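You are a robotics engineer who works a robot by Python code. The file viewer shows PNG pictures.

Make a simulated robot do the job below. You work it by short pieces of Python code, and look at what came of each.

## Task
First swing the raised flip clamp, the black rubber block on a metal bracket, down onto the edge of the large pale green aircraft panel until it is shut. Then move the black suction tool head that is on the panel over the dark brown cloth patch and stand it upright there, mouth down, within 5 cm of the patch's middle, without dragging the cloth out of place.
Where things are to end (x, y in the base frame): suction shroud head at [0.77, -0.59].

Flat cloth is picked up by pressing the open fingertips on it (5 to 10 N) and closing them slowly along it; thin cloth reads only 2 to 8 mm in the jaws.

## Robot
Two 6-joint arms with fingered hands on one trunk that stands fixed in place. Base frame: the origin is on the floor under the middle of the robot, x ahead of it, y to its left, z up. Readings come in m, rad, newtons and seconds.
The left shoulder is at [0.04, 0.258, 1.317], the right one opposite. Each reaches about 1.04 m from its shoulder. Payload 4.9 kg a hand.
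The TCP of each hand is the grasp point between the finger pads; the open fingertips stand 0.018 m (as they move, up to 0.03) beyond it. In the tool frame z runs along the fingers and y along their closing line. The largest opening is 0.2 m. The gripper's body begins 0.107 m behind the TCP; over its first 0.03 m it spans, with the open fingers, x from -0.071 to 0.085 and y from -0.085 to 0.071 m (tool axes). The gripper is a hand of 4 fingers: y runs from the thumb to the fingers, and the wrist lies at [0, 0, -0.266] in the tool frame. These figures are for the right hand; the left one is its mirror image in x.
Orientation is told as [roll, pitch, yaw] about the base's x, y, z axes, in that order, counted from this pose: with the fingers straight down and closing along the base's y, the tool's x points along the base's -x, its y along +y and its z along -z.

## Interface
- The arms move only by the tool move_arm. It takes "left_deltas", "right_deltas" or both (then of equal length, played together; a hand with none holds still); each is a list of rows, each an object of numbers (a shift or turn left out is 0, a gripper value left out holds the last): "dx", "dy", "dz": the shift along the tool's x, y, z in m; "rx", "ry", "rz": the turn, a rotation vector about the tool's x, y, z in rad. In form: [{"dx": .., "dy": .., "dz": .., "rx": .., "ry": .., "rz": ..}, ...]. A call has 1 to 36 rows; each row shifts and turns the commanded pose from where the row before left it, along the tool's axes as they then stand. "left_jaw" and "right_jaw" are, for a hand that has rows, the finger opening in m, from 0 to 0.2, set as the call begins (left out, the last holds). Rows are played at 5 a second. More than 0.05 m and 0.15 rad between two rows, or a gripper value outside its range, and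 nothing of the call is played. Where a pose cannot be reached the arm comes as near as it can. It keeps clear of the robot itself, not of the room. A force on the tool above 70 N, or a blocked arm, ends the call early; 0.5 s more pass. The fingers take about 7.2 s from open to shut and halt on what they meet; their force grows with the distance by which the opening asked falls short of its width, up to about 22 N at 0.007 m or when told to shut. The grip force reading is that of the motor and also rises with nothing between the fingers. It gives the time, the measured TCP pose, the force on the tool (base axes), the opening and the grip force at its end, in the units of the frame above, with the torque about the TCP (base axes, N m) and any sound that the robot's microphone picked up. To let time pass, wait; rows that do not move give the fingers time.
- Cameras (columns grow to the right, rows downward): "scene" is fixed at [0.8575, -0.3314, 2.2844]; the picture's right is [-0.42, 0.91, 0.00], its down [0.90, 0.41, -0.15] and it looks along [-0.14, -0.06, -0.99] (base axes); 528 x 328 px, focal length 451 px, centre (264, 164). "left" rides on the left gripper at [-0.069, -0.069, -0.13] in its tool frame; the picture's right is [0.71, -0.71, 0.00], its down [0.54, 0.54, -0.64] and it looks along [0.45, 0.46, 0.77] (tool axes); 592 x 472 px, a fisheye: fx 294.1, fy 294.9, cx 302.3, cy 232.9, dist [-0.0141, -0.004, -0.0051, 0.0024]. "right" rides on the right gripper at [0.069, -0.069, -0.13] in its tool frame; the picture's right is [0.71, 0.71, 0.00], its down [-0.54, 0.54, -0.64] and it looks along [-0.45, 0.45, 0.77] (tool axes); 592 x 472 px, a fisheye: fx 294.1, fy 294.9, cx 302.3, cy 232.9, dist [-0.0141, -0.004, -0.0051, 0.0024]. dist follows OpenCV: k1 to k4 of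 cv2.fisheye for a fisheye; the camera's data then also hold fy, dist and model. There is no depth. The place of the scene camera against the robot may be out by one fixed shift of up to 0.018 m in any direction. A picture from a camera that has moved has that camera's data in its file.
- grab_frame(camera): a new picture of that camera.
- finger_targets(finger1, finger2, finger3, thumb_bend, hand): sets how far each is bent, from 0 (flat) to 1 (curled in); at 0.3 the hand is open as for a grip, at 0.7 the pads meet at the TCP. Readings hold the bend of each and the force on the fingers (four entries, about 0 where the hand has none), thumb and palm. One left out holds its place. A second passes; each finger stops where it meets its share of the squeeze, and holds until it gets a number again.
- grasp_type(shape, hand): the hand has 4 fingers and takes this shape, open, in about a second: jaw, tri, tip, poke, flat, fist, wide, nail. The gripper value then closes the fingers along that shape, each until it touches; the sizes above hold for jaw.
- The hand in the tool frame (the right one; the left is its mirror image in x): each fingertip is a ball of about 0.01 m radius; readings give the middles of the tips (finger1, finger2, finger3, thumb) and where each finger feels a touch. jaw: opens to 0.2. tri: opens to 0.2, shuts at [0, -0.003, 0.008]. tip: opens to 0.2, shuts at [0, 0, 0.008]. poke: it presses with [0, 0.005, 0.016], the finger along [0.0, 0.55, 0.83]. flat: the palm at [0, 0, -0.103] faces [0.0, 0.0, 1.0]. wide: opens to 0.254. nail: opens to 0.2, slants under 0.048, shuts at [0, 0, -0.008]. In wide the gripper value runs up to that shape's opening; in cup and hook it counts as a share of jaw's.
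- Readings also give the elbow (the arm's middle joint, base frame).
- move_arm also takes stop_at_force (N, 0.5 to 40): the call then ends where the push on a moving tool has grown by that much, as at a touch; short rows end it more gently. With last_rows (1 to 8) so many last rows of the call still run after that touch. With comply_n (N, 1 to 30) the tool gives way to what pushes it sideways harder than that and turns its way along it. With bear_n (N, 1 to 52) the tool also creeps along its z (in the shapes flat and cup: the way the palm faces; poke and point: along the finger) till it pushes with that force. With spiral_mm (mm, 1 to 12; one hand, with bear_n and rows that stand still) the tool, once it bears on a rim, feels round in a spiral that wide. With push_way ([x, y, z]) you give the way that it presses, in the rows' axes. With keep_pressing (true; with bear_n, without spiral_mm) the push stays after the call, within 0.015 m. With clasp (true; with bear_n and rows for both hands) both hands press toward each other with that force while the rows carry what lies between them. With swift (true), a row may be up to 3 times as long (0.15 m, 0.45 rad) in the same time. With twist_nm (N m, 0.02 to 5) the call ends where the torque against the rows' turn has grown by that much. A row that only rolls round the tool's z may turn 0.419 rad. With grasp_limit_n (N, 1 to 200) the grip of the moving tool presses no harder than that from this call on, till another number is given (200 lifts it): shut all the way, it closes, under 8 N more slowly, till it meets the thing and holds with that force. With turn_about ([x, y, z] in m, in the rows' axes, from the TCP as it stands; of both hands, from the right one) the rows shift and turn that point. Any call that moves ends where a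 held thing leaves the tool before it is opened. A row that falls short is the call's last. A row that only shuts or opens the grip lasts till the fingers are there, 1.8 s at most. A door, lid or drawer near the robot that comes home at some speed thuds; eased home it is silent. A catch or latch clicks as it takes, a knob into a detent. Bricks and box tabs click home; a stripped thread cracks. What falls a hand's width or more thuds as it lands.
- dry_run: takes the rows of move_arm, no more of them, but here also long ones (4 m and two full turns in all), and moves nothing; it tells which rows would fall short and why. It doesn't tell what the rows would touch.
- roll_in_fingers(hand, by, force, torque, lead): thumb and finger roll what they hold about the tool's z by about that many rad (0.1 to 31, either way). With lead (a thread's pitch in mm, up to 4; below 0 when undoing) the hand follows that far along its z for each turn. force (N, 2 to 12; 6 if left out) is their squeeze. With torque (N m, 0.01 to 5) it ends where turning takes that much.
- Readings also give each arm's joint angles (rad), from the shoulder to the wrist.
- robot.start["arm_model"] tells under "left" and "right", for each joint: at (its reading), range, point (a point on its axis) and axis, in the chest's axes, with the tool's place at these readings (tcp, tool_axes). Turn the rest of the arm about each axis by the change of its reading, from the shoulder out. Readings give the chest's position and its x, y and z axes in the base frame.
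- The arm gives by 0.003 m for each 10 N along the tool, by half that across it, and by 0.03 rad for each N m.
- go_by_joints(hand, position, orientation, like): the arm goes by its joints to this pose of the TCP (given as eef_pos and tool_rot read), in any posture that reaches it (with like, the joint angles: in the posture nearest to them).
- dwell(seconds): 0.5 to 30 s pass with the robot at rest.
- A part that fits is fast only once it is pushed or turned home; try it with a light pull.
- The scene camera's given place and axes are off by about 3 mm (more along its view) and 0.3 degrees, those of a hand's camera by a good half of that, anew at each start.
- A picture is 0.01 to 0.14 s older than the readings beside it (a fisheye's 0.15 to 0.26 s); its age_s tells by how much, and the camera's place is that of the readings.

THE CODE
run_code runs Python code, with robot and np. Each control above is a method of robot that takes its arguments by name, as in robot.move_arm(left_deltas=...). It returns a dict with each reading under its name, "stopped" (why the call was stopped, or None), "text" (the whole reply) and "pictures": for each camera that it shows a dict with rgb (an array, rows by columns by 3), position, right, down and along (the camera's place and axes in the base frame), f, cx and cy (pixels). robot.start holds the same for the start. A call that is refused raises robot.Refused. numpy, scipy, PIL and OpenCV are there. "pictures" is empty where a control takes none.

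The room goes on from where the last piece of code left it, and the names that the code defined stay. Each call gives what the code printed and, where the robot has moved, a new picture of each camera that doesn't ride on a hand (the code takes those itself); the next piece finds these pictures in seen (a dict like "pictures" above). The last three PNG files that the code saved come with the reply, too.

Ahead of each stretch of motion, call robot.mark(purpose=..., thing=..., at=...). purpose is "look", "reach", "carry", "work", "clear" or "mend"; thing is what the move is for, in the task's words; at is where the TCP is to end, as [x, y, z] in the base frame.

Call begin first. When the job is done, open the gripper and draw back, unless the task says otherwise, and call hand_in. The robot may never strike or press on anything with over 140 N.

Request:
begin()

```text
The code runs in /workdir/runs/start0.
time: 0.0
left_eef_pos: [0.7353, 0.2581, 0.8939]
left_tool_rot: [0.001, 0.001, 0.001]
left_ft_force: [0.4, -0.1, 0.0]
left_moment: [0.0, -0.03, 0.03]
left_opening: 0.1997
left_gripper_force: 0.1
left_shape: jaw
left_bend: [0.3, 0.3, 0.3, 0.3]
left_finger forces: [0.1, 0.0, 0.0, 0.0, 0.1, 0.0]
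left_fingertips: [[-0.1093, 0.0005, 0.0079], [0.0001, 0.1102, 0.0077], [0.1106, 0.0003, 0.0081], [0.0001, -0.1098, 0.0078]]
left_joint angles: [0.852, 0.0, 0.0, 0.962, 0.829, -2.283, 2.402]
left_elbow: [0.3429, 0.2592, 1.096]
right_eef_pos: [0.4857, -0.5529, 1.0583]
right_tool_rot: [0.001, 0.0, -0.472]
right_ft_force: [0.7, 1.5, 0.2]
right_moment: [-0.04, 0.01, -0.01]
right_opening: 0.2
right_gripper_force: 0.1
right_shape: jaw
right_bend: [0.3, 0.3, 0.3, 0.3]
right_finger forces: [0.0, 0.0, 0.1, 0.0, 0.0, 0.1]
right_fingertips: [[0.1095, 0.0003, 0.0084], [-0.0008, 0.1089, 0.0082], [-0.1091, -0.0003, 0.0084], [-0.0005, -0.1091, 0.0078]]
right_joint angles: [-0.269, 1.974, 0.0, 1.784, 2.328, -1.45, -0.473]
right_elbow: [0.1108, -0.5997, 1.4471]
chest position: [-0.0008, -0.0001, 1.3163]
chest axes: [[1.0, 0.0, 0.0], [0.0, 1.0, 0.0], [0.0, 0.0, 1.0]]
at 0 s; pictures: scene
```

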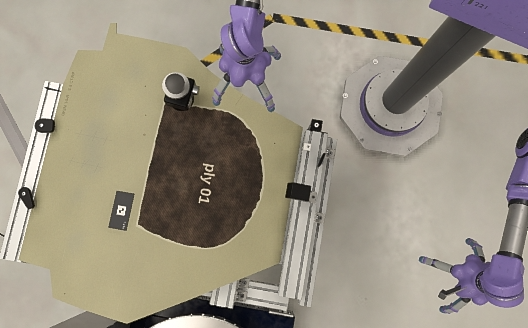

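```python
from PIL import Image
import cv2, json
print(robot.start.keys())
print(robot.start['arm_model'])
def save(p,name,scale=1,crop=None):
    im=Image.fromarray(p['rgb'].astype(np.uint8))
    if crop: im=im.crop(crop)
    im=im.resize((int(im.width*scale),int(im.height*scale)),Image.LANCZOS); im.save(name)
P={}
for c in ['scene','left','right']:
    r=robot.grab_frame(camera=c); P[c]=r['pictures'][c]
    print({k:v for k,v in P[c].items() if k!='rgb'})
save(P['scene'],'s.png',3)
save(P['left'],'l.png',2)
save(P['right'],'r.png',2)
```

```text
dict_keys(['stopped', 'text', 'time', 'left_eef_pos', 'left_tool_rot', 'left_ft_force', 'left_moment', 'left_opening', 'left_gripper_force', 'left_shape', 'left_bend', 'left_finger forces', 'left_fingertips', 'left_joint angles', 'left_elbow', 'right_eef_pos', 'right_tool_rot', 'right_ft_force', 'right_moment', 'right_opening', 'right_gripper_force', 'right_shape', 'right_bend', 'right_finger forces', 'right_fingertips', 'right_joint angles', 'right_elbow', 'chest position', 'chest axes', 'pictures', 'arm_model'])
{'left': {'at': [0.85102, 0.0, 0.0, 0.96237, 0.82955, -2.28376, 2.4007], 'range': [[-1.15192, 2.96706], [-0.40143, 2.56563], [0.0, 0.0], [0.03491, 2.51327], [-2.86234, 2.86234], [-2.86234, 2.86234], [-3.00197, 3.00197]], 'point': [[0.04, 0.1817, 0.0], [0.04, 0.2581, 0.0], [0.1242, 0.2581, -0.0738], [0.3422, 0.2581, -0.2214], [0.4737, 0.2581, -0.2226], [0.7363, 0.2581, -0.1575], [0.7363, 0.2581, -0.2125]], 'axis': [[0.0, -1.0, 0.0], [0.6592, 0.0, 0.752], [0.0, 0.0, 0.0], [-0.0001, -1.0, 0.0], [-0.9707, 0.0, -0.2403], [-0.639, -0.5846, 0.4999], [0.0, -0.0005, 1.0]], 'slides': [False, False, False, False, False, False, False], 'tcp': [0.7363, 0.2582, -0.4233], 'tool_axes': [[-1.0, 0.0001, 0.0], [0.0001, 1.0, 0.0005], [0.0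, 0.0005, -1.0]]}, 'right': {'at': [-0.2693, 1.97432, 0.0, 1.78285, 2.32862, -1.45107, -0.47281], 'range': [[-1.15192, 2.96706], [-0.40143, 2.56563], [0.0, 0.0], [0.03491, 2.51327], [-2.86234, 2.86234], [-2.86234, 2.86234], [-3.00197, 3.00197]], 'point': [[0.04, -0.1817, 0.0], [0.04, -0.2581, 0.0], [0.0517, -0.3611, 0.0424], [0.1106, -0.6013, 0.1325], [0.2377, -0.6061, 0.0995], [0.4867, -0.5537, 0.0076], [0.4867, -0.5537, -0.0474]], 'axis': [[0.0, -1.0, 0.0], [-0.964, 0.0, 0.2661], [0.0, 0.0, 0.0], [0.2447, 0.3926, 0.8866], [0.9204, 0.1936, -0.3398], [0.5066, -0.7023, -0.5001], [0.0, -0.0001, -1.0]], 'slides': [False, False, False, False, False, False, False], 'tcp': [0.4867, -0.5538, -0.2581], 'tool_axes': [[-0.8902, 0.4556, 0.0], [0.4556, 0.8902, -0.0001], [0.0, -0.0001, -1.0]]}}
{'position': array([ 0.8575, -0.3314,  2.2844]), 'right': array([-0.4162,  0.9093,  0.    ]), 'down': array([ 0.8986,  0.4113, -0.1529]), 'along': array([-0.1391, -0.0636, -0.9882]), 'f': 450.6, 'cx': 264.0, 'cy': 164.0, 'age_s': 0.075}
{'position': array([0.8056, 0.1898, 1.023 ]), 'right': array([-0.7076, -0.7066, -0.0015]), 'down': array([-0.5421,  0.5414,  0.6427]), 'along': array([-0.4533,  0.4555, -0.7661]), 'f': 294.1, 'cx': 302.3, 'cy': 232.9, 'fy': 294.9, 'dist': array([-0.0141, -0.004 , -0.0051,  0.0024]), 'model': 'fisheye', 'age_s': 0.229}
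{'position': array([ 0.3935, -0.5845,  1.1881]), 'right': array([-3.077e-01,  9.515e-01, -4.000e-04]), 'down': array([0.7272, 0.2354, 0.6447]), 'along': array([ 0.6136,  0.1981, -0.7644]), 'f': 294.1, 'cx': 302.3, 'cy': 232.9, 'fy': 294.9, 'dist': array([-0.0141, -0.004 , -0.0051,  0.0024]), 'model': 'fisheye', 'age_s': 0.206}
at 0 s; pictures: s.png, l.png, r.png
```

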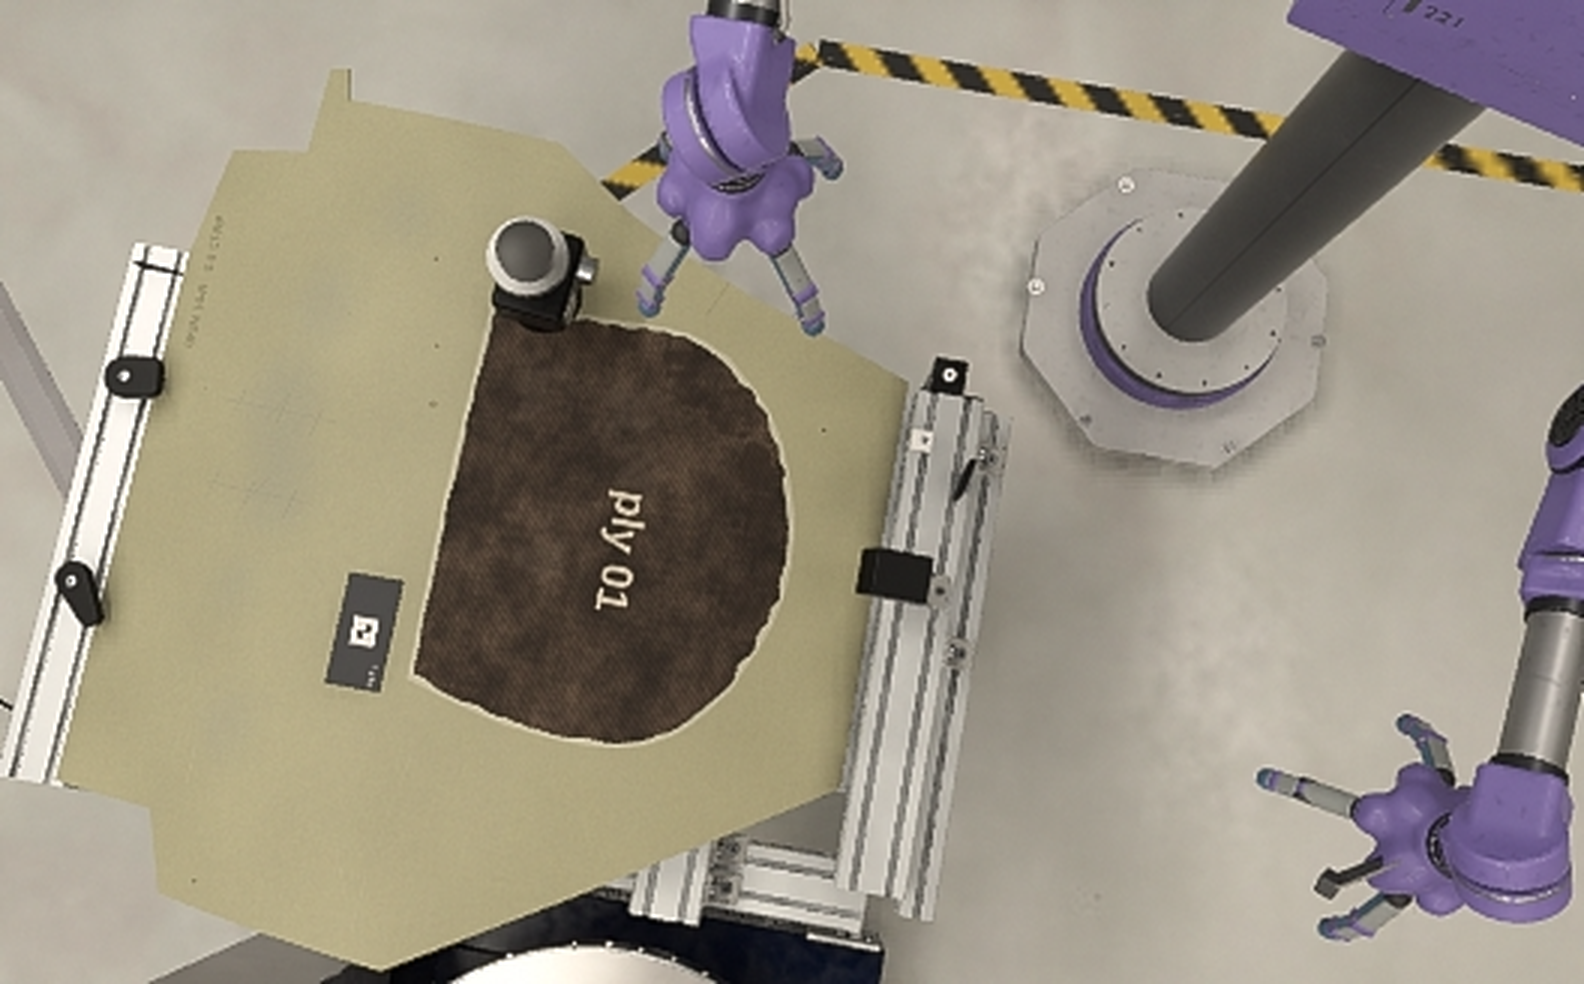

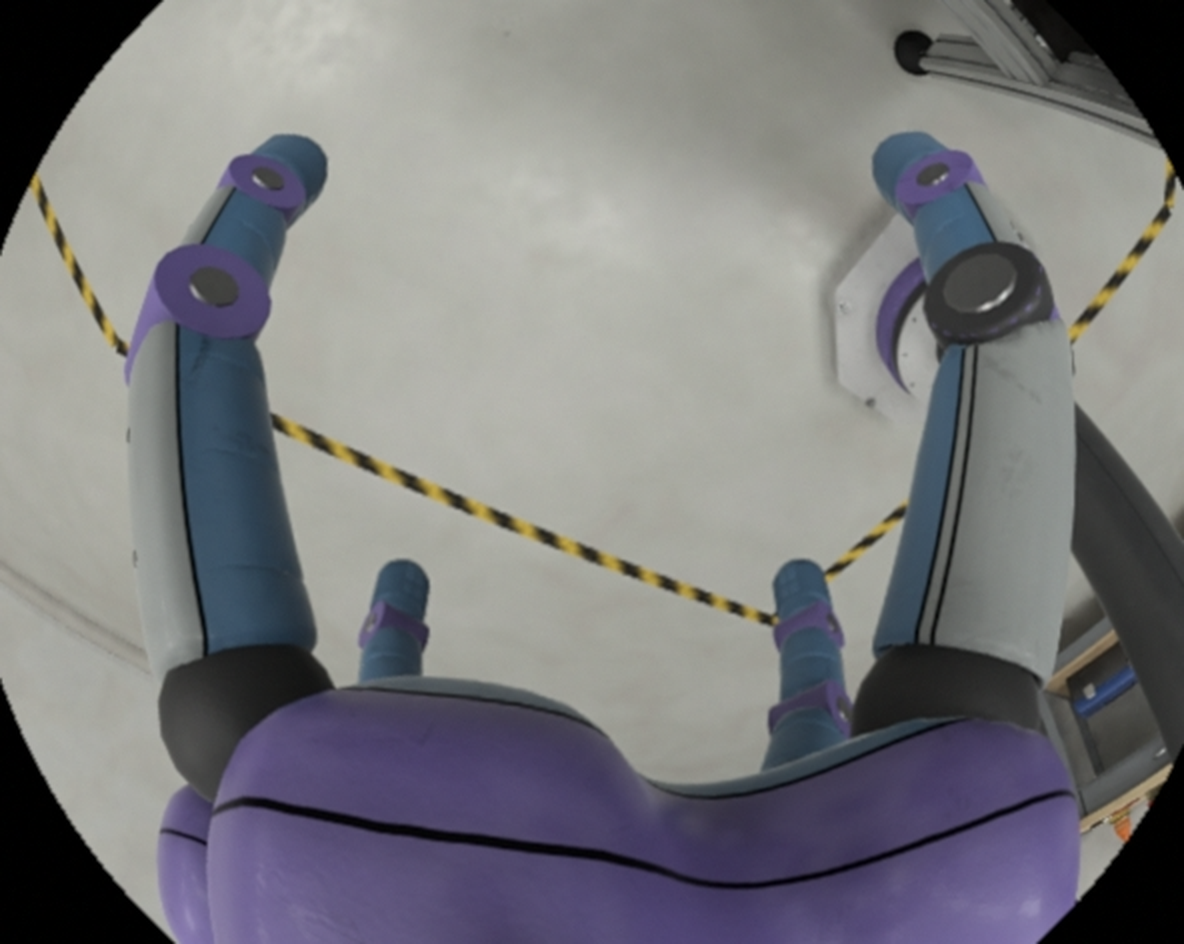

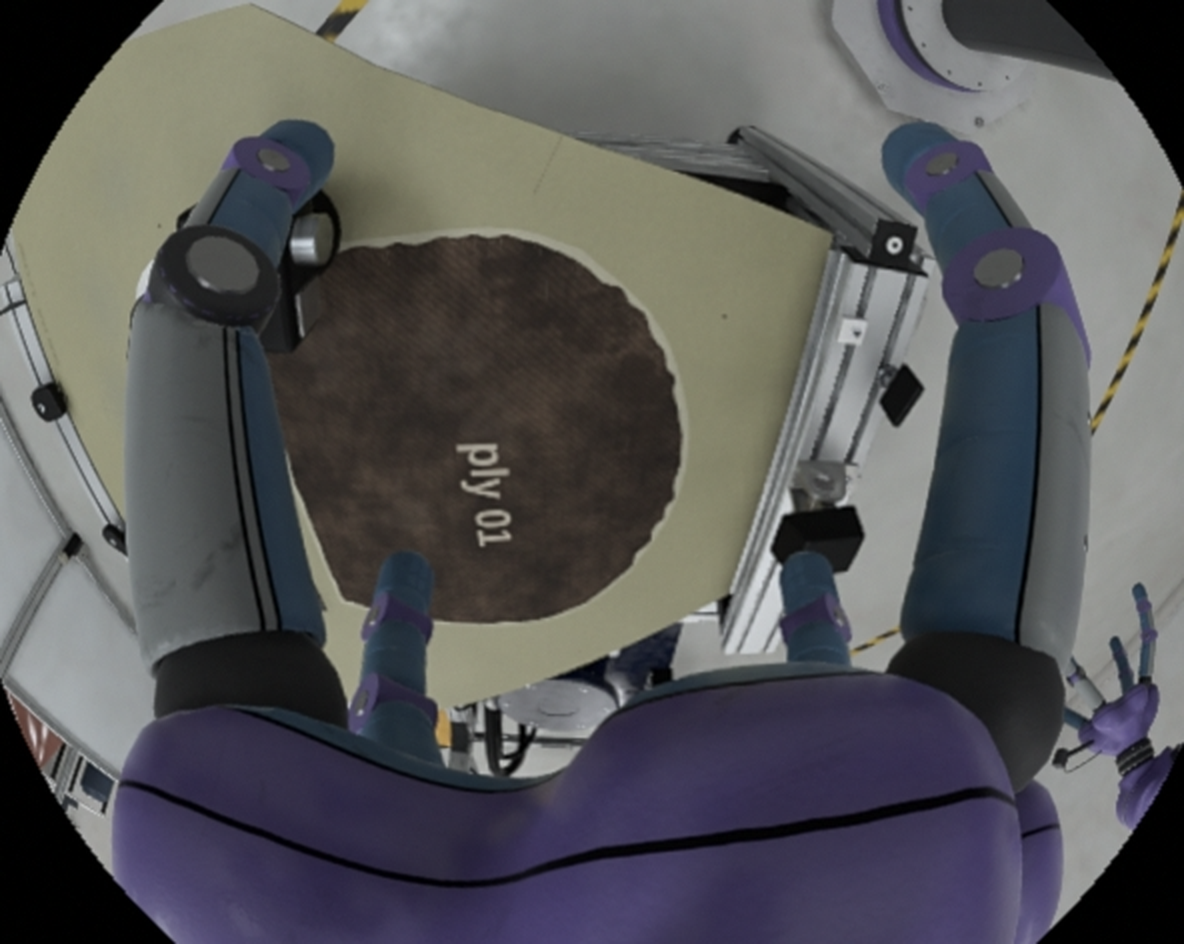

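```python
def ray(p,u,v):
    if p.get('model')=='fisheye':
        K=np.array([[p['f'],0,p['cx']],[0,p['fy'],p['cy']],[0,0,1]])
        xd=(u-p['cx'])/p['f']; yd=(v-p['cy'])/p['fy']
        td=np.hypot(xd,yd); k=p['dist']; t=td
        for _ in range(30):
            t=td/(1+k[0]*t**2+k[1]*t**4+k[2]*t**6+k[3]*t**8)
        d=np.array([np.sin(t)*xd/max(td,1e-9),np.sin(t)*yd/max(td,1e-9),np.cos(t)])
    else:
        d=np.array([(u-p['cx'])/p['f'],(v-p['cy'])/p['f'],1.0])
    w=d[0]*np.array(p['right'])+d[1]*np.array(p['down'])+d[2]*np.array(p['along'])
    return np.array(p['position']),w/np.linalg.norm(w)
def proj(p,X):
    q=np.array(X)-p['position']; x,y,z=q@p['right'],q@p['down'],q@p['along']
    if p.get('model')=='fisheye':
        r=np.hypot(x,y); t=np.arctan2(r,z); k=p['dist']
        td=t*(1+k[0]*t**2+k[1]*t**4+k[2]*t**6+k[3]*t**8)
        return np.array([p['cx']+p['f']*td*x/r,p['cy']+p['fy']*td*y/r])
    return np.array([p['cx']+p['f']*x/z,p['cy']+p['f']*y/z])
def tri(*obs):
    A=np.zeros((3,3));b=np.zeros(3);rs=[]
    for p,u,v in obs:
        o,d=ray(p,u,v);M=np.eye(3)-np.outer(d,d);A+=M;b+=M@o;rs.append((o,M))
    X=np.linalg.solve(A,b)
    return X.round(4),[round(float(np.linalg.norm(M@(X-o))),4) for o,M in rs]
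def atz(p,u,v,z):
    o,d=ray(p,u,v);return (o+d*(z-o[2])/d[2]).round(4)
from PIL import ImageDraw
def zoom(p,name,box,s,step=10,pts=None,gamma=1.0):
    a=(255*(p['rgb']/255.)**gamma).astype(np.uint8)
    im=Image.fromarray(a).crop(box); im=im.resize((im.width*s,im.height*s),Image.BICUBIC)
    d=ImageDraw.Draw(im)
    for u in range((box[0]//step+1)*step,box[2],step):
        x=(u-box[0]+.5)*s; d.line([x,0,x,8],fill='red'); d.text((x+2,8),str(u),fill='red')
    for v in range((box[1]//step+1)*step,box[3],step):
        y=(v-box[1]+.5)*s; d.line([0,y,8,y],fill='red'); d.text((10,y-5),str(v),fill='red')
    if pts is not None:
        for X in pts:
            u,v=proj(p,X);x=(u-box[0]+.5)*s;y=(v-box[1]+.5)*s; d.ellipse([x-2,y-2,x+2,y+2],fill='cyan')
    im.save(name)
def avg(c,n=8):
    ps=[robot.grab_frame(camera=c)['pictures'][c] for _ in range(n)]
    p=dict(ps[0]);p['rgb']=np.mean([q['rgb'].astype(float) for q in ps],0);return p
S0=avg('scene');R0=avg('right')
zoom(S0,'a.png',(270,160,340,230),14,gamma=.6)
zoom(R0,'b.png',(370,210,450,300),11,gamma=.6)
zoom(S0,'c.png',(150,60,215,125),14,gamma=.6)
```

```text
at 0 s; pictures: a.png, b.png, c.png
```

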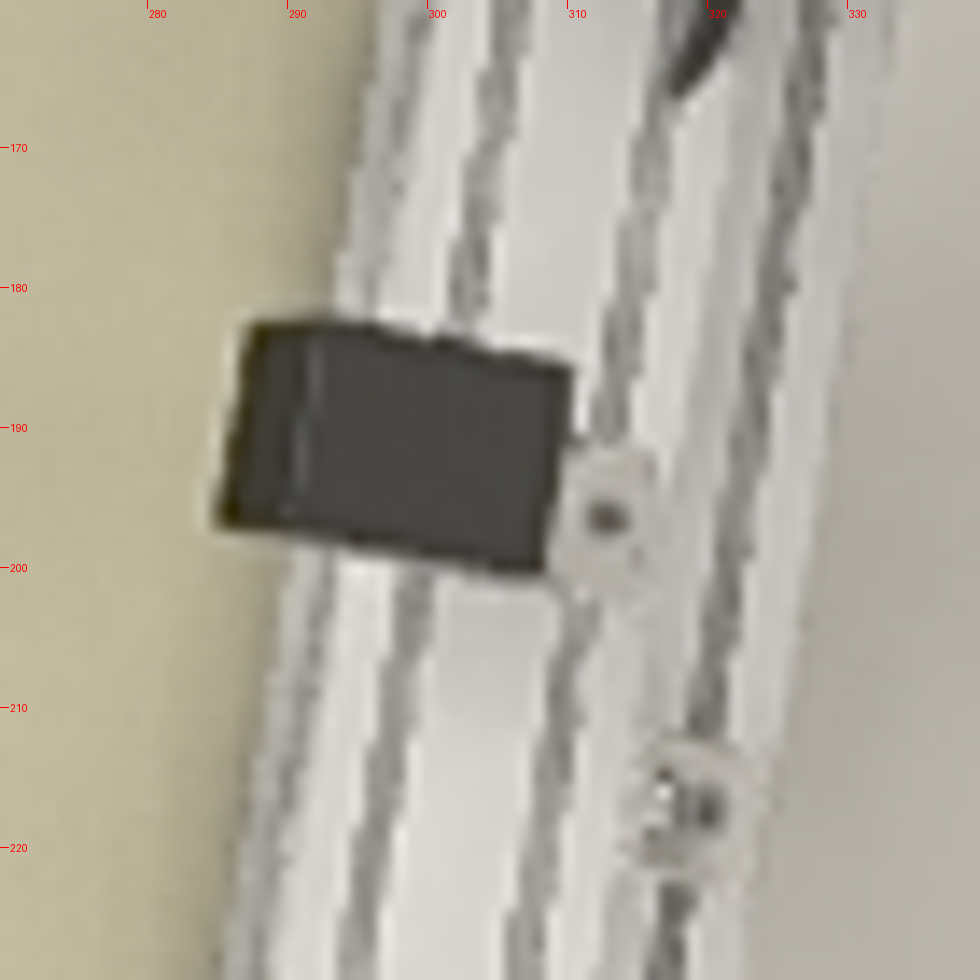

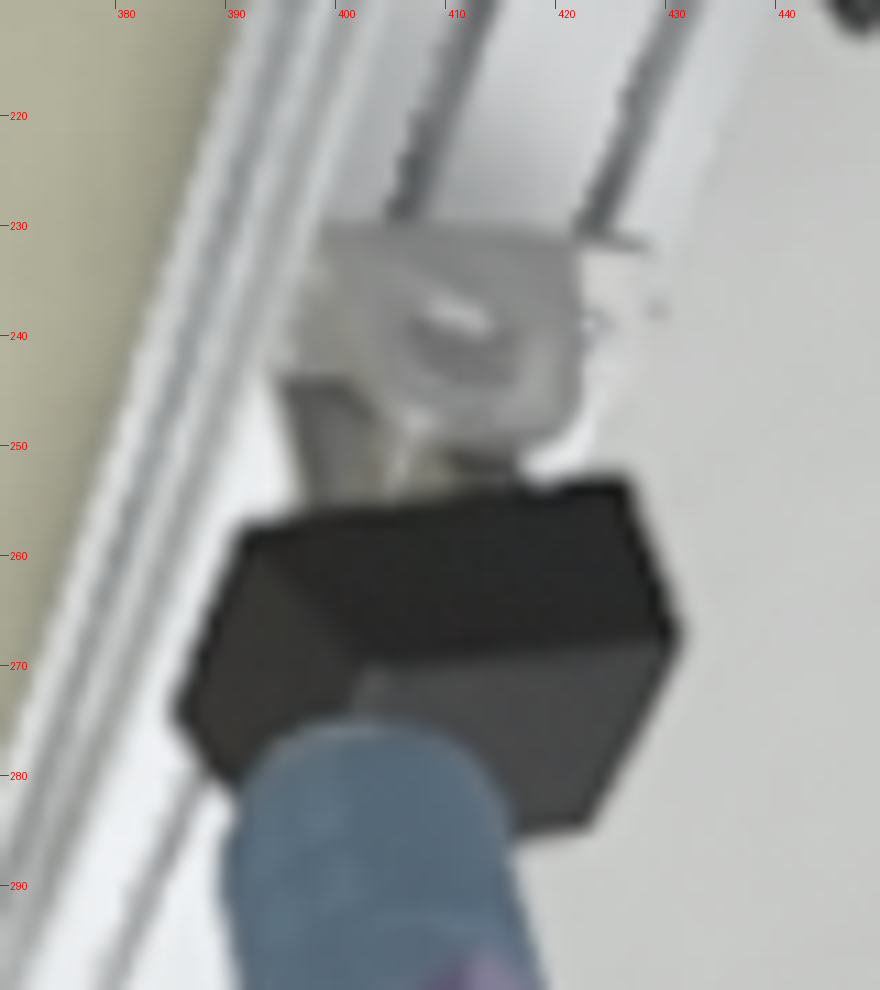

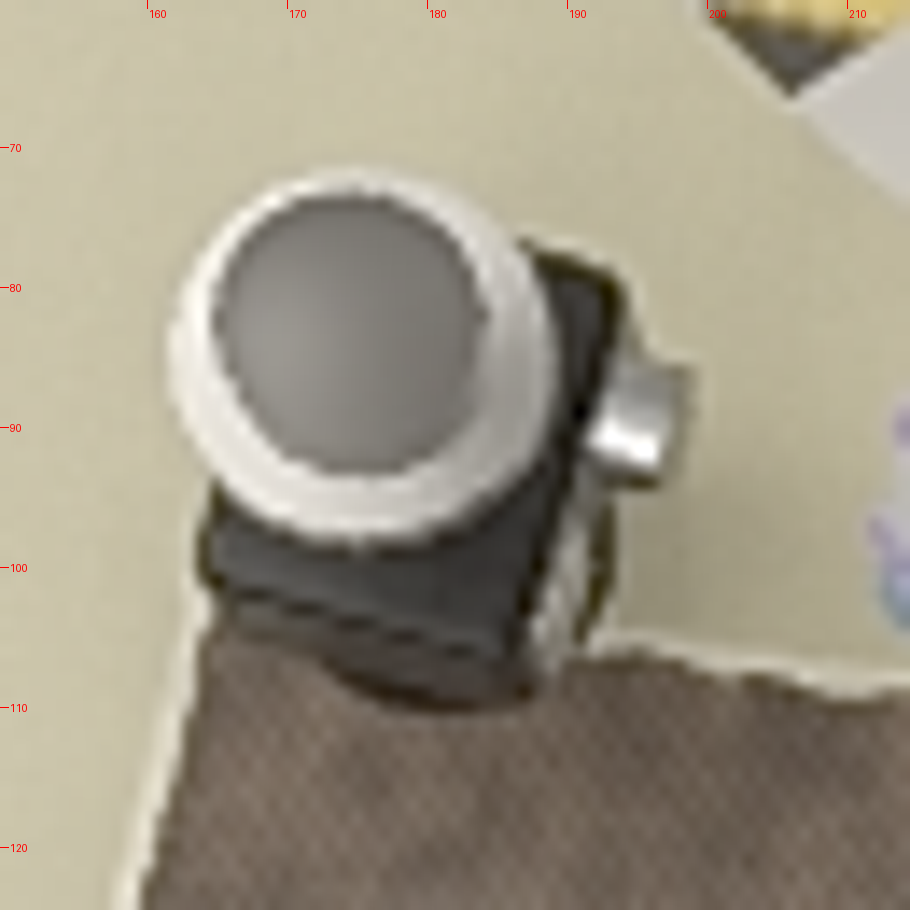

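```python
for n,a,b in [('top near right',(310.3,185.5),(431.5,267.5)),('top far right',(308,200.7),(423,284.7)),('top near left',(292,182),(403,270)),('bot near left',(287.3,182.5),(391.5,257)),('bot far left',(285,197),(385.3,274.5)),
  ('dot',(823/3-.33,430/3-.33),(724/2-.25,316/2-.25)),('panel corner',(908/3-.33,382/3-.33),(832/2,234/2)),('patch corner',(414/3-.33,673/3-.33),(343/2,600/2)),('washer',(949/3-.33,374/3-.33),(894/2,244/2)),('tag',(922/3-.33,440/3-.33),(852/2,331/2)),('l clamp',(124/3-.33,376/3-.33),(42/2,405/2)),('corner2',(560/3,143/3),(252/2,4/2)),('1',(598/3,608/3),(481/2,545/2))]:
    print(n,tri((S0,*a),(R0,*b)))
zoom(R0,'b.png',(340,50,480,340),4,step=20,gamma=.7)
zoom(S0,'a.png',(260,100,350,320),5,step=20,gamma=.8)
zoom(R0,'c.png',(50,70,200,200),7,gamma=.6)
```

```text
top near right (array([ 0.6594, -0.2612,  0.8633]), [0.0005, 0.0005])
top far right (array([ 0.706 , -0.2479,  0.8616]), [0.0, 0.0])
top near left (array([ 0.6737, -0.3179,  0.8705]), [0.0003, 0.0003])
bot near left (array([ 0.6776, -0.3308,  0.8395]), [0.0002, 0.0002])
bot far left (array([ 0.723 , -0.3181,  0.8378]), [0.0006, 0.0006])
dot (array([ 0.5601, -0.4286,  0.7522]), [0.0006, 0.0006])
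panel corner (array([ 0.4626, -0.3635,  0.7315]), [0.0004, 0.0004])
patch corner (array([ 1.0006, -0.7185,  0.8009]), [0.0008, 0.0008])
washer (array([ 0.4421, -0.3237,  0.7616]), [0.0006, 0.0006])
tag (array([ 0.5267, -0.3208,  0.7647]), [0.0005, 0.0005])
l clamp (array([ 0.8418, -1.1766,  0.7806]), [0.002, 0.002])
corner2 (array([ 0.3902, -0.8396,  0.7968]), [0.0034, 0.0034])
1 (array([ 0.8542, -0.5689,  0.7886]), [0.0003, 0.0003])
at 0 s; pictures: b.png, a.png, c.png
```

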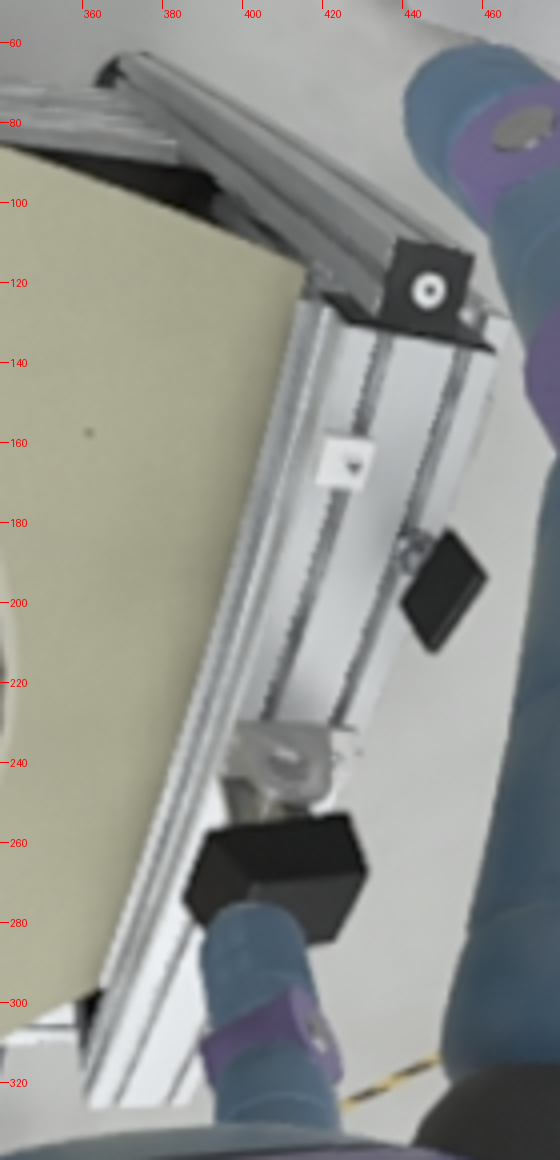

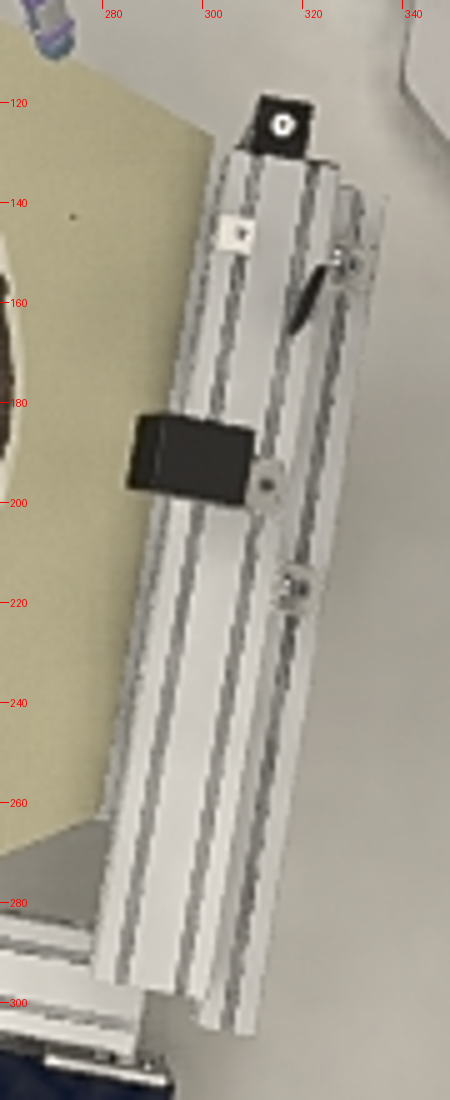

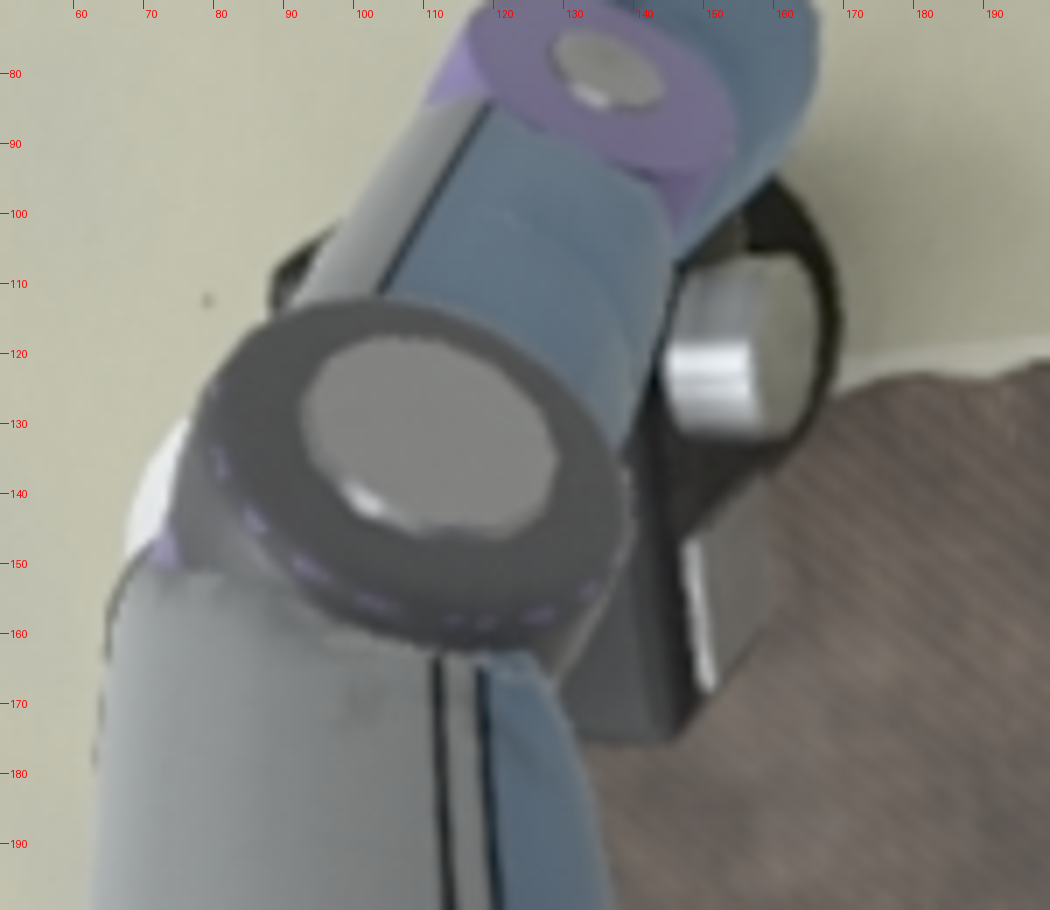

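```python
from scipy.spatial.transform import Rotation as Rot
R00=np.diag([-1.,1,-1])
def Rof(rpy): return Rot.from_euler('xyz',rpy).as_matrix()@R00
st=robot.start
tips={}
for h in ['left','right']:
    R=Rof(st[h+'_tool_rot']); tips[h]=[np.array(st[h+'_eef_pos'])+R@np.array(t) for t in st[h+'_fingertips']]
    print(h,[proj(S0,t).round(1) for t in tips[h]])
print(Rof(st['right_tool_rot']).T)
zoom(S0,'a.png',(200,35,295,120),11,pts=tips['right'],gamma=.8)
zoom(S0,'b.png',(410,230,500,320),11,pts=tips['left'],gamma=.8)
print([proj(R0,t).round(1) for t in tips['right']])
```

```text
left [array([445.4, 312.9]), array([492.7, 294.3]), array([471.2, 244.9]), array([424.4, 263.2])]
right [array([277.7,  58.5]), array([271.2, 110.3]), array([217.2, 104. ]), array([224.2,  52.7])]
[[-8.90660733e-01  4.54668515e-01  0.00000000e+00]
 [ 4.54668288e-01  8.90660288e-01  9.99999833e-04]
 [ 4.54668439e-04  8.90660585e-04 -9.99999500e-01]]
[array([460.2,  85.9]), array([402.1, 290.3]), array([205.6, 289.6]), array([150. ,  85.9])]
at 0 s; pictures: a.png, b.png
```

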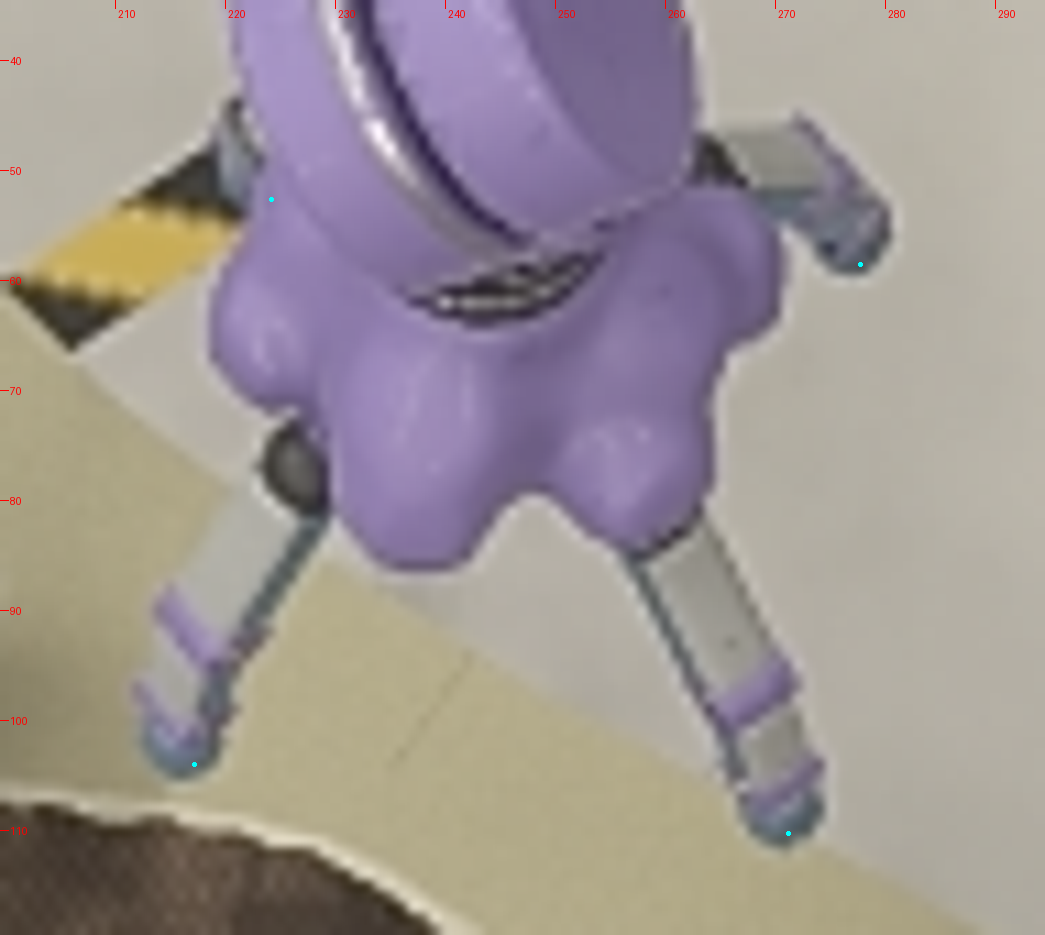

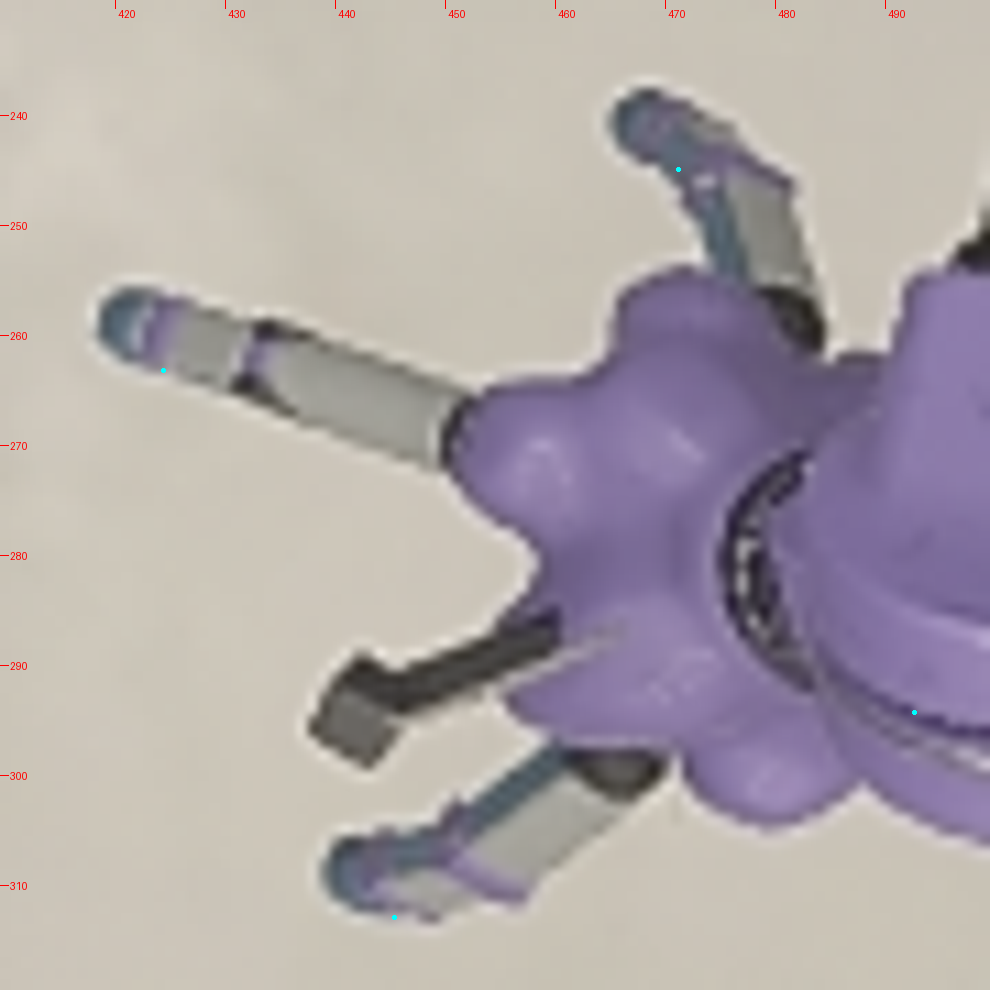

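```python
from scipy.optimize import least_squares
obs=[(tips['right'][0],(276.9,55.6)),(tips['right'][1],(270.4,107.6)),(tips['right'][2],(215.9,101.6)),(tips['left'][0],(442.1,309)),(tips['left'][2],(468.3,240.9)),(tips['left'][3],(421.7,259.1))]
def corr(p,x):
    q=dict(p);R=Rot.from_rotvec(x[3:]).as_matrix()
    q['position']=np.array(p['position'])+x[:3]
    for k in ['right','down','along']: q[k]=R@np.array(p[k])
    return q
def res(x):
    q=corr(S0,x)
    return np.r_[np.concatenate([(proj(q,X)-uv)/.4 for X,uv in obs]),x[:3]/.012,x[3:]/.004]
s=least_squares(res,np.zeros(6));XS=s.x;print(XS,s.fun.round(1))
S=corr(S0,XS)
for n,a,b in [('top near right',(310.3,185.5),(431.5,267.5)),('top far right',(308,200.7),(423,284.7)),('top near left',(292,182),(403,270)),('bot near left',(287.3,182.5),(391.5,257)),('bot far left',(285,197),(385.3,274.5)),
  ('dot',(823/3-.33,430/3-.33),(724/2-.25,316/2-.25)),('panel corner',(908/3-.33,382/3-.33),(832/2,234/2)),('patch corner',(414/3-.33,673/3-.33),(343/2,600/2)),('washer',(949/3-.33,374/3-.33),(894/2,244/2)),('tag',(922/3-.33,440/3-.33),(852/2,331/2)),('l clamp',(124/3-.33,376/3-.33),(42/2,405/2)),('corner2',(560/3,143/3),(252/2,4/2)),('1',(598/3,608/3),(481/2,545/2)),('dot2',(436/3-.33,259/3-.33),(79,112.5)),('headcorner',(186,106.5),(146,175.5)),('port',(197.5,90),(161,119)),('panel far corner',(279,263),(365,297))]:
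    print(n,tri((S,*a),(R0,*b)))
m=(S0['rgb'].mean(2)<110).astype(np.uint8); m[:106]=0
m=cv2.morphologyEx(m,cv2.MORPH_CLOSE,np.ones((5,5),np.uint8))
n,lab,stt,cen=cv2.connectedComponentsWithStats(m); l=lab[170,180]; print(stt[l],cen[l],atz(S,*cen[l],.78))
```

```text
[ 0.00461623  0.00258903  0.00853314  0.00390494 -0.00272752  0.00050438] [-1.   1.  -1.  -0.4  1.2 -1.1  0.9 -1.  -0.2  0.9  0.2  0.8  0.4  0.2
  0.7  1.  -0.7  0.1]
top near right (array([ 0.666 , -0.2526,  0.855 ]), [0.001, 0.001])
top far right (array([ 0.7132, -0.2393,  0.8538]), [0.0006, 0.0006])
top near left (array([ 0.6806, -0.3102,  0.8622]), [0.0004, 0.0004])
bot near left (array([ 0.6846, -0.3233,  0.8303]), [0.0007, 0.0007])
bot far left (array([ 0.7306, -0.3105,  0.8291]), [0.0005, 0.0005])
dot (array([ 0.5652, -0.4224,  0.7371]), [0.0004, 0.0004])
panel corner (array([ 0.4653, -0.3554,  0.7145]), [0.0003, 0.0003])
patch corner (array([ 1.0108, -0.7174,  0.7937]), [0.0027, 0.0027])
washer (array([ 0.4443, -0.3149,  0.7466]), [0.0, 0.0])
tag (array([ 0.531 , -0.3123,  0.751 ]), [0.0006, 0.0006])
l clamp (array([ 0.8483, -1.1783,  0.7753]), [0.0026, 0.0026])
corner2 (array([ 0.393, -0.838,  0.793]), [0.001, 0.001])
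1 (array([ 0.8635, -0.5658,  0.7798]), [0.0031, 0.0031])
dot2 (array([ 0.5776, -0.9086,  0.7945]), [0.0027, 0.0027])
headcorner (array([ 0.6029, -0.7212,  0.8909]), [0.0025, 0.0025])
port (array([ 0.5332, -0.7163,  0.8681]), [0.001, 0.001])
panel far corner (array([ 0.9347, -0.2339,  0.7156]), [0.0008, 0.0008])
[  138   106   125   142 13756] [200.91421925 177.15389648] [ 0.7832 -0.5954  0.78  ]
at 0 s; pictures: none, as the robot has not moved
```

```python
ang=np.radians(15)
A=np.array([np.cos(ang),np.sin(ang),0]);B=np.array([-np.sin(ang),np.cos(ang),0]);Z=np.array([0,0,1.])
def rf(X): return np.array([X@A,X@B,X[2]]).round(4)
def wf(a,b,z): return a*A+b*B+z*Z
def ata(p,u,v,a):
    o,d=ray(p,u,v);return rf(o+d*(a-o@A)/(d@A))
for X in [[0.666,-0.2526,.855],[0.7132,-0.2393,.854],[.6806,-.3102,.862],[.6846,-.3233,.83],[.7306,-.3105,.829],[0.4653,-0.3554,.7145],[.9347,-.2339,.7156]]: print(rf(np.array(X)))
for n,uv in [('bnr',(426.5,252.7)),('pin',(412,240)),('base l',(398.5,230)),('base r',(422,231)),('cheek top',(414,251)),('arm l',(394.5,244)),('arm l2',(397,255))]:
    print(n,[ata(R0,*uv,a) for a in (.578,.585,.595)])
print(rf(atz(S,312.7,196.3,.76)),rf(atz(S,312.7,196.3,.78)),rf(atz(S,312.7,196.3,.80)))
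for uv in [(293,180),(303,180),(314,185),(325,180)]: print(rf(atz(S,*uv,.745)))
```

```text
[ 0.5779 -0.4164  0.855 ]
[ 0.627  -0.4157  0.854 ]
[ 0.5771 -0.4758  0.862 ]
[ 0.5776 -0.4895  0.83  ]
[ 0.6253 -0.489   0.829 ]
[ 0.3575 -0.4637  0.7145]
[ 0.8423 -0.4678  0.7156]
bnr [array([ 0.578 , -0.4152,  0.8169]), array([ 0.585 , -0.4101,  0.8095]), array([ 0.595 , -0.4029,  0.7989])]
pin [array([ 0.578 , -0.4356,  0.782 ]), array([ 0.585 , -0.4309,  0.7738]), array([ 0.595 , -0.4243,  0.7622])]
base l [array([ 0.578 , -0.4568,  0.753 ]), array([ 0.585 , -0.4526,  0.7443]), array([ 0.595 , -0.4466,  0.7318])]
base r [array([ 0.578 , -0.4037,  0.7527]), array([ 0.585 , -0.3984,  0.744 ]), array([ 0.595 , -0.3909,  0.7315])]
cheek top [array([ 0.578 , -0.4406,  0.8131]), array([ 0.585 , -0.4361,  0.8055]), array([ 0.595 , -0.4296,  0.7948])]
arm l [array([ 0.578 , -0.4759,  0.7952]), array([ 0.585 , -0.4721,  0.7874]), array([ 0.595 , -0.4667,  0.7761])]
arm l2 [array([ 0.578 , -0.4782,  0.8247]), array([ 0.585 , -0.4744,  0.8174]), array([ 0.595, -0.469,  0.807])]
[ 0.6013 -0.3935  0.76  ] [ 0.6032 -0.3955  0.78  ] [ 0.6051 -0.3973  0.8   ]
[ 0.5556 -0.4677  0.745 ]
[ 0.5498 -0.4337  0.745 ]
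[ 0.5605 -0.3936  0.745 ]
[ 0.5371 -0.3587  0.745 ]
at 0 s; pictures: none, as the robot has not moved
```

```python
from scipy.spatial.transform import Slerp, RotationSpline
from scipy.interpolate import CubicSpline, PchipInterpolator
last=robot.start
def cur(): return np.array(last['right_eef_pos']),Rof(last['right_tool_rot'])
def Ryaw(d): return Rof([0,0,np.radians(d)])
def rows_from(poses,start=None):
    p,R=start or cur(); rows=[]
    for q,Q in poses:
        d=R.T@(np.array(q)-p); w=Rot.from_matrix(R.T@Q).as_rotvec()
        rows.append(dict(zip(['dx','dy','dz','rx','ry','rz'],map(float,np.r_[d,w])))); p,R=np.array(q),Q
    return rows
def path(wps,v=.04,w=.12,start=None):
    p,R=start or cur()
    ps=np.array([p]+[np.array(q,float) for q,_ in wps]); Rs=Rot.from_matrix([R]+[Q for _,Q in wps])
    seg=[max(np.linalg.norm(ps[i+1]-ps[i])/v,(Rs[i].inv()*Rs[i+1]).magnitude()/w,1e-3) for i in range(len(wps))]
    t=np.r_[0,np.cumsum(seg)]; f=PchipInterpolator(t,ps); g=Slerp(t,Rs)
    n=int(np.ceil(t[-1]))+2
    wt=np.ones(n); wt[0]=wt[-1]=.35
    if n>4: wt[1]=wt[-2]=.75
    s=np.minimum(np.cumsum(wt)/wt.sum()*t[-1],t[-1])
    return [(f(x),g(x).as_matrix()) for x in s]
def show(r):
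    print('stopped',r['stopped'])
    print('\n'.join(l for l in r['text'].split('\n') if not l.startswith(('left','chest'))))
def mv(poses,start=None,**k):
    global last
    last=robot.move_arm(right_deltas=rows_from(poses,start),**k); show(last); return last
def cam_at(p,R):
    q=dict(R0); q['position']=np.array(p)+R@np.array([.069,-.069,-.13])
    Rs=Rof(robot.start['right_tool_rot'])
    for k in ['right','down','along']: q[k]=R@Rs.T@R0[k]
    return q
for y in (-45,-60,-75):
    c=cam_at([.56,-.33,.94],Ryaw(y))
    print(y,[proj(c,X).round() for X in (wf(.585,-.43,.775),wf(.6,-.45,.86),[.56,-.77,.8],[.56,-.77,.95])])
pp=path([([.56,-.33,.94],Ryaw(-60))])
print(len(pp),robot.dry_run(right_deltas=rows_from(pp))['text'])
print(robot.dry_run(right_deltas=rows_from([([.56,-.33,.94],Ryaw(-60)),(wf(.6,-.39,.845),Ryaw(-110)),(wf(.6,-.51,.77),Ryaw(-110)),([.56,-.77,1.05],Ryaw(-120)),([.56,-.77,.88],Ryaw(-120)),([.77,-.59,.87],Ryaw(-120))]))['text'])
```

```text
-45 [array([355., 212.]), array([350., 273.]), array([ 13., 167.]), array([-47., 231.])]
-60 [array([379., 198.]), array([383., 261.]), array([ 44., 225.]), array([ -3., 294.])]
-75 [array([400., 179.]), array([413., 243.]), array([ 86., 272.]), array([ 51., 343.])]
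9 right hand would fall short: row 6, 7, 8, 9 (row 6: joint 2 at its end (1 is at the shoulder); short by 0.033 m and 0.07 rad; no clear posture reaches the last pose from here; it does with the tool turned by [0.244, -0.07, 0.0] rad about the base axes)
right fingertips at the last pose, as now bent (base frame): [[0.507, -0.236, 0.932], [0.656, -0.277, 0.932], [0.616, -0.425, 0.932], [0.466, -0.386, 0.932]]
right hand would fall short: row 1, 2, 3, 4, 5, 6 (row 1: joint 2 at its end (1 is at the shoulder); short by 0.108 m and 0.227 rad; no clear posture reaches the last pose from here; it does with the tool turned by [-0.262, -0.454, 0.0] rad about the base axes)
right fingertips at the last pose, as now bent (base frame): [[0.825, -0.497, 0.862], [0.865, -0.646, 0.862], [0.716, -0.686, 0.863], [0.676, -0.536, 0.862]]
at 0 s; pictures: scene
```

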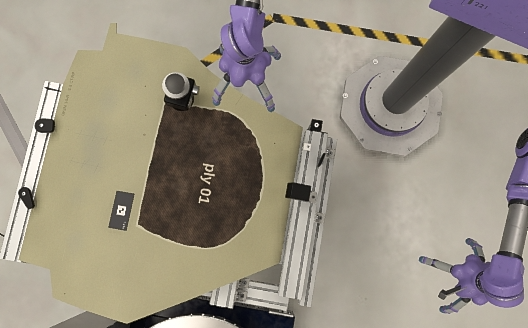

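```python
AM=robot.start['arm_model']; CH=np.array(robot.start['chest position'])
def rod(a,t):
    K=np.array([[0,-a[2],a[1]],[a[2],0,-a[0]],[-a[1],a[0],0]]);return np.eye(3)+np.sin(t)*K+(1-np.cos(t))*K@K
def fk(q,h='right',full=False):
    m=AM[h];R=np.eye(3);t=np.zeros(3);pts=[]
    for i in range(7):
        p=np.array(m['point'][i]);pts.append(R@p+t+CH)
        if i==2: continue
        a=np.array(m['axis'][i]);a=a/np.linalg.norm(a)
        Ri=rod(a,q[i]-m['at'][i]); t=t+R@(p-Ri@p);R=R@Ri
    out=(R@np.array(m['tcp'])+t+CH,R@np.array(m['tool_axes']).T)
    return out+(pts,) if full else out
IDX=[0,1,3,4,5,6]
def ik(p,R,q0,h='right'):
    rg=np.array(AM[h]['range'])[IDX]
    def f(x):
        q=np.zeros(7);q[IDX]=x;a,b=fk(q,h);return np.r_[a-p,.3*Rot.from_matrix(b@R.T).as_rotvec()]
    s=least_squares(f,np.clip(np.array(q0)[IDX],rg[:,0]+1e-4,rg[:,1]-1e-4),bounds=(rg[:,0],rg[:,1]),max_nfev=60)
    q=np.zeros(7);q[IDX]=s.x;return q,np.linalg.norm(s.fun)
rng=np.random.default_rng(0)
def allik(p,R,h='right',n=25):
    rg=np.array(AM[h]['range']);out=[]
    for _ in range(n):
        q,e=ik(np.array(p),R,rng.uniform(rg[:,0],rg[:,1]),h)
        if e<1e-3 and not any(np.abs(q-o).max()<.05 for o in out): out.append(q)
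    return out
np.set_printoptions(precision=3,suppress=True,linewidth=160)
for n,p,R in [('start',*cur()),('stop1',[.56,-.33,.94],Ryaw(-60)),('clamp0',wf(.6,-.39,.845),Ryaw(-60)),('clamp1',wf(.6,-.51,.77),Ryaw(-60)),('over head',[.56,-.77,1.05],Ryaw(-60)),('head',[.56,-.77,.88],Ryaw(-60)),('goal',[.77,-.59,.87],Ryaw(-60))]:
    print(n)
    for q in allik(p,R): print('   ',q,fk(q,full=True)[2][3])
```

```text
start
    [-0.268  1.973  0.     1.785 -1.649  1.451  1.835] [ 0.109 -0.602  1.449]
    [-0.268  1.973  0.     1.785  2.328 -1.452 -0.472] [ 0.109 -0.602  1.449]
    [ 0.302  1.169  0.     1.785  2.26  -2.544  0.133] [ 0.114 -0.602  1.187]
stop1
clamp0
    [ 0.642 -0.067  0.     1.194  0.802 -2.324  0.359] [ 0.288 -0.233  1.038]
    [ 0.642 -0.067  0.     1.194  2.229  2.324  1.786] [ 0.288 -0.233  1.038]
clamp1
    [ 0.748  0.119  0.     0.823  0.705 -1.916  0.014] [ 0.315 -0.302  1.067]
    [0.748 0.119 0.    0.823 2.61  1.916 1.919] [ 0.315 -0.302  1.067]
over head
    [ 0.936  0.884  0.     0.844  1.499 -2.503 -0.117] [ 0.249 -0.547  1.202]
    [-0.938  2.258  0.     0.845 -0.921  1.432  1.626] [ 0.249 -0.547  1.43 ]
    [0.936 0.884 0.    0.845 2.667 2.504 1.05 ] [ 0.249 -0.547  1.202]
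head
    [ 0.773  0.812  0.     0.668  1.196 -1.977 -0.48 ] [ 0.242 -0.529  1.155]
goal
at 0 s; pictures: none, as the robot has not moved
```

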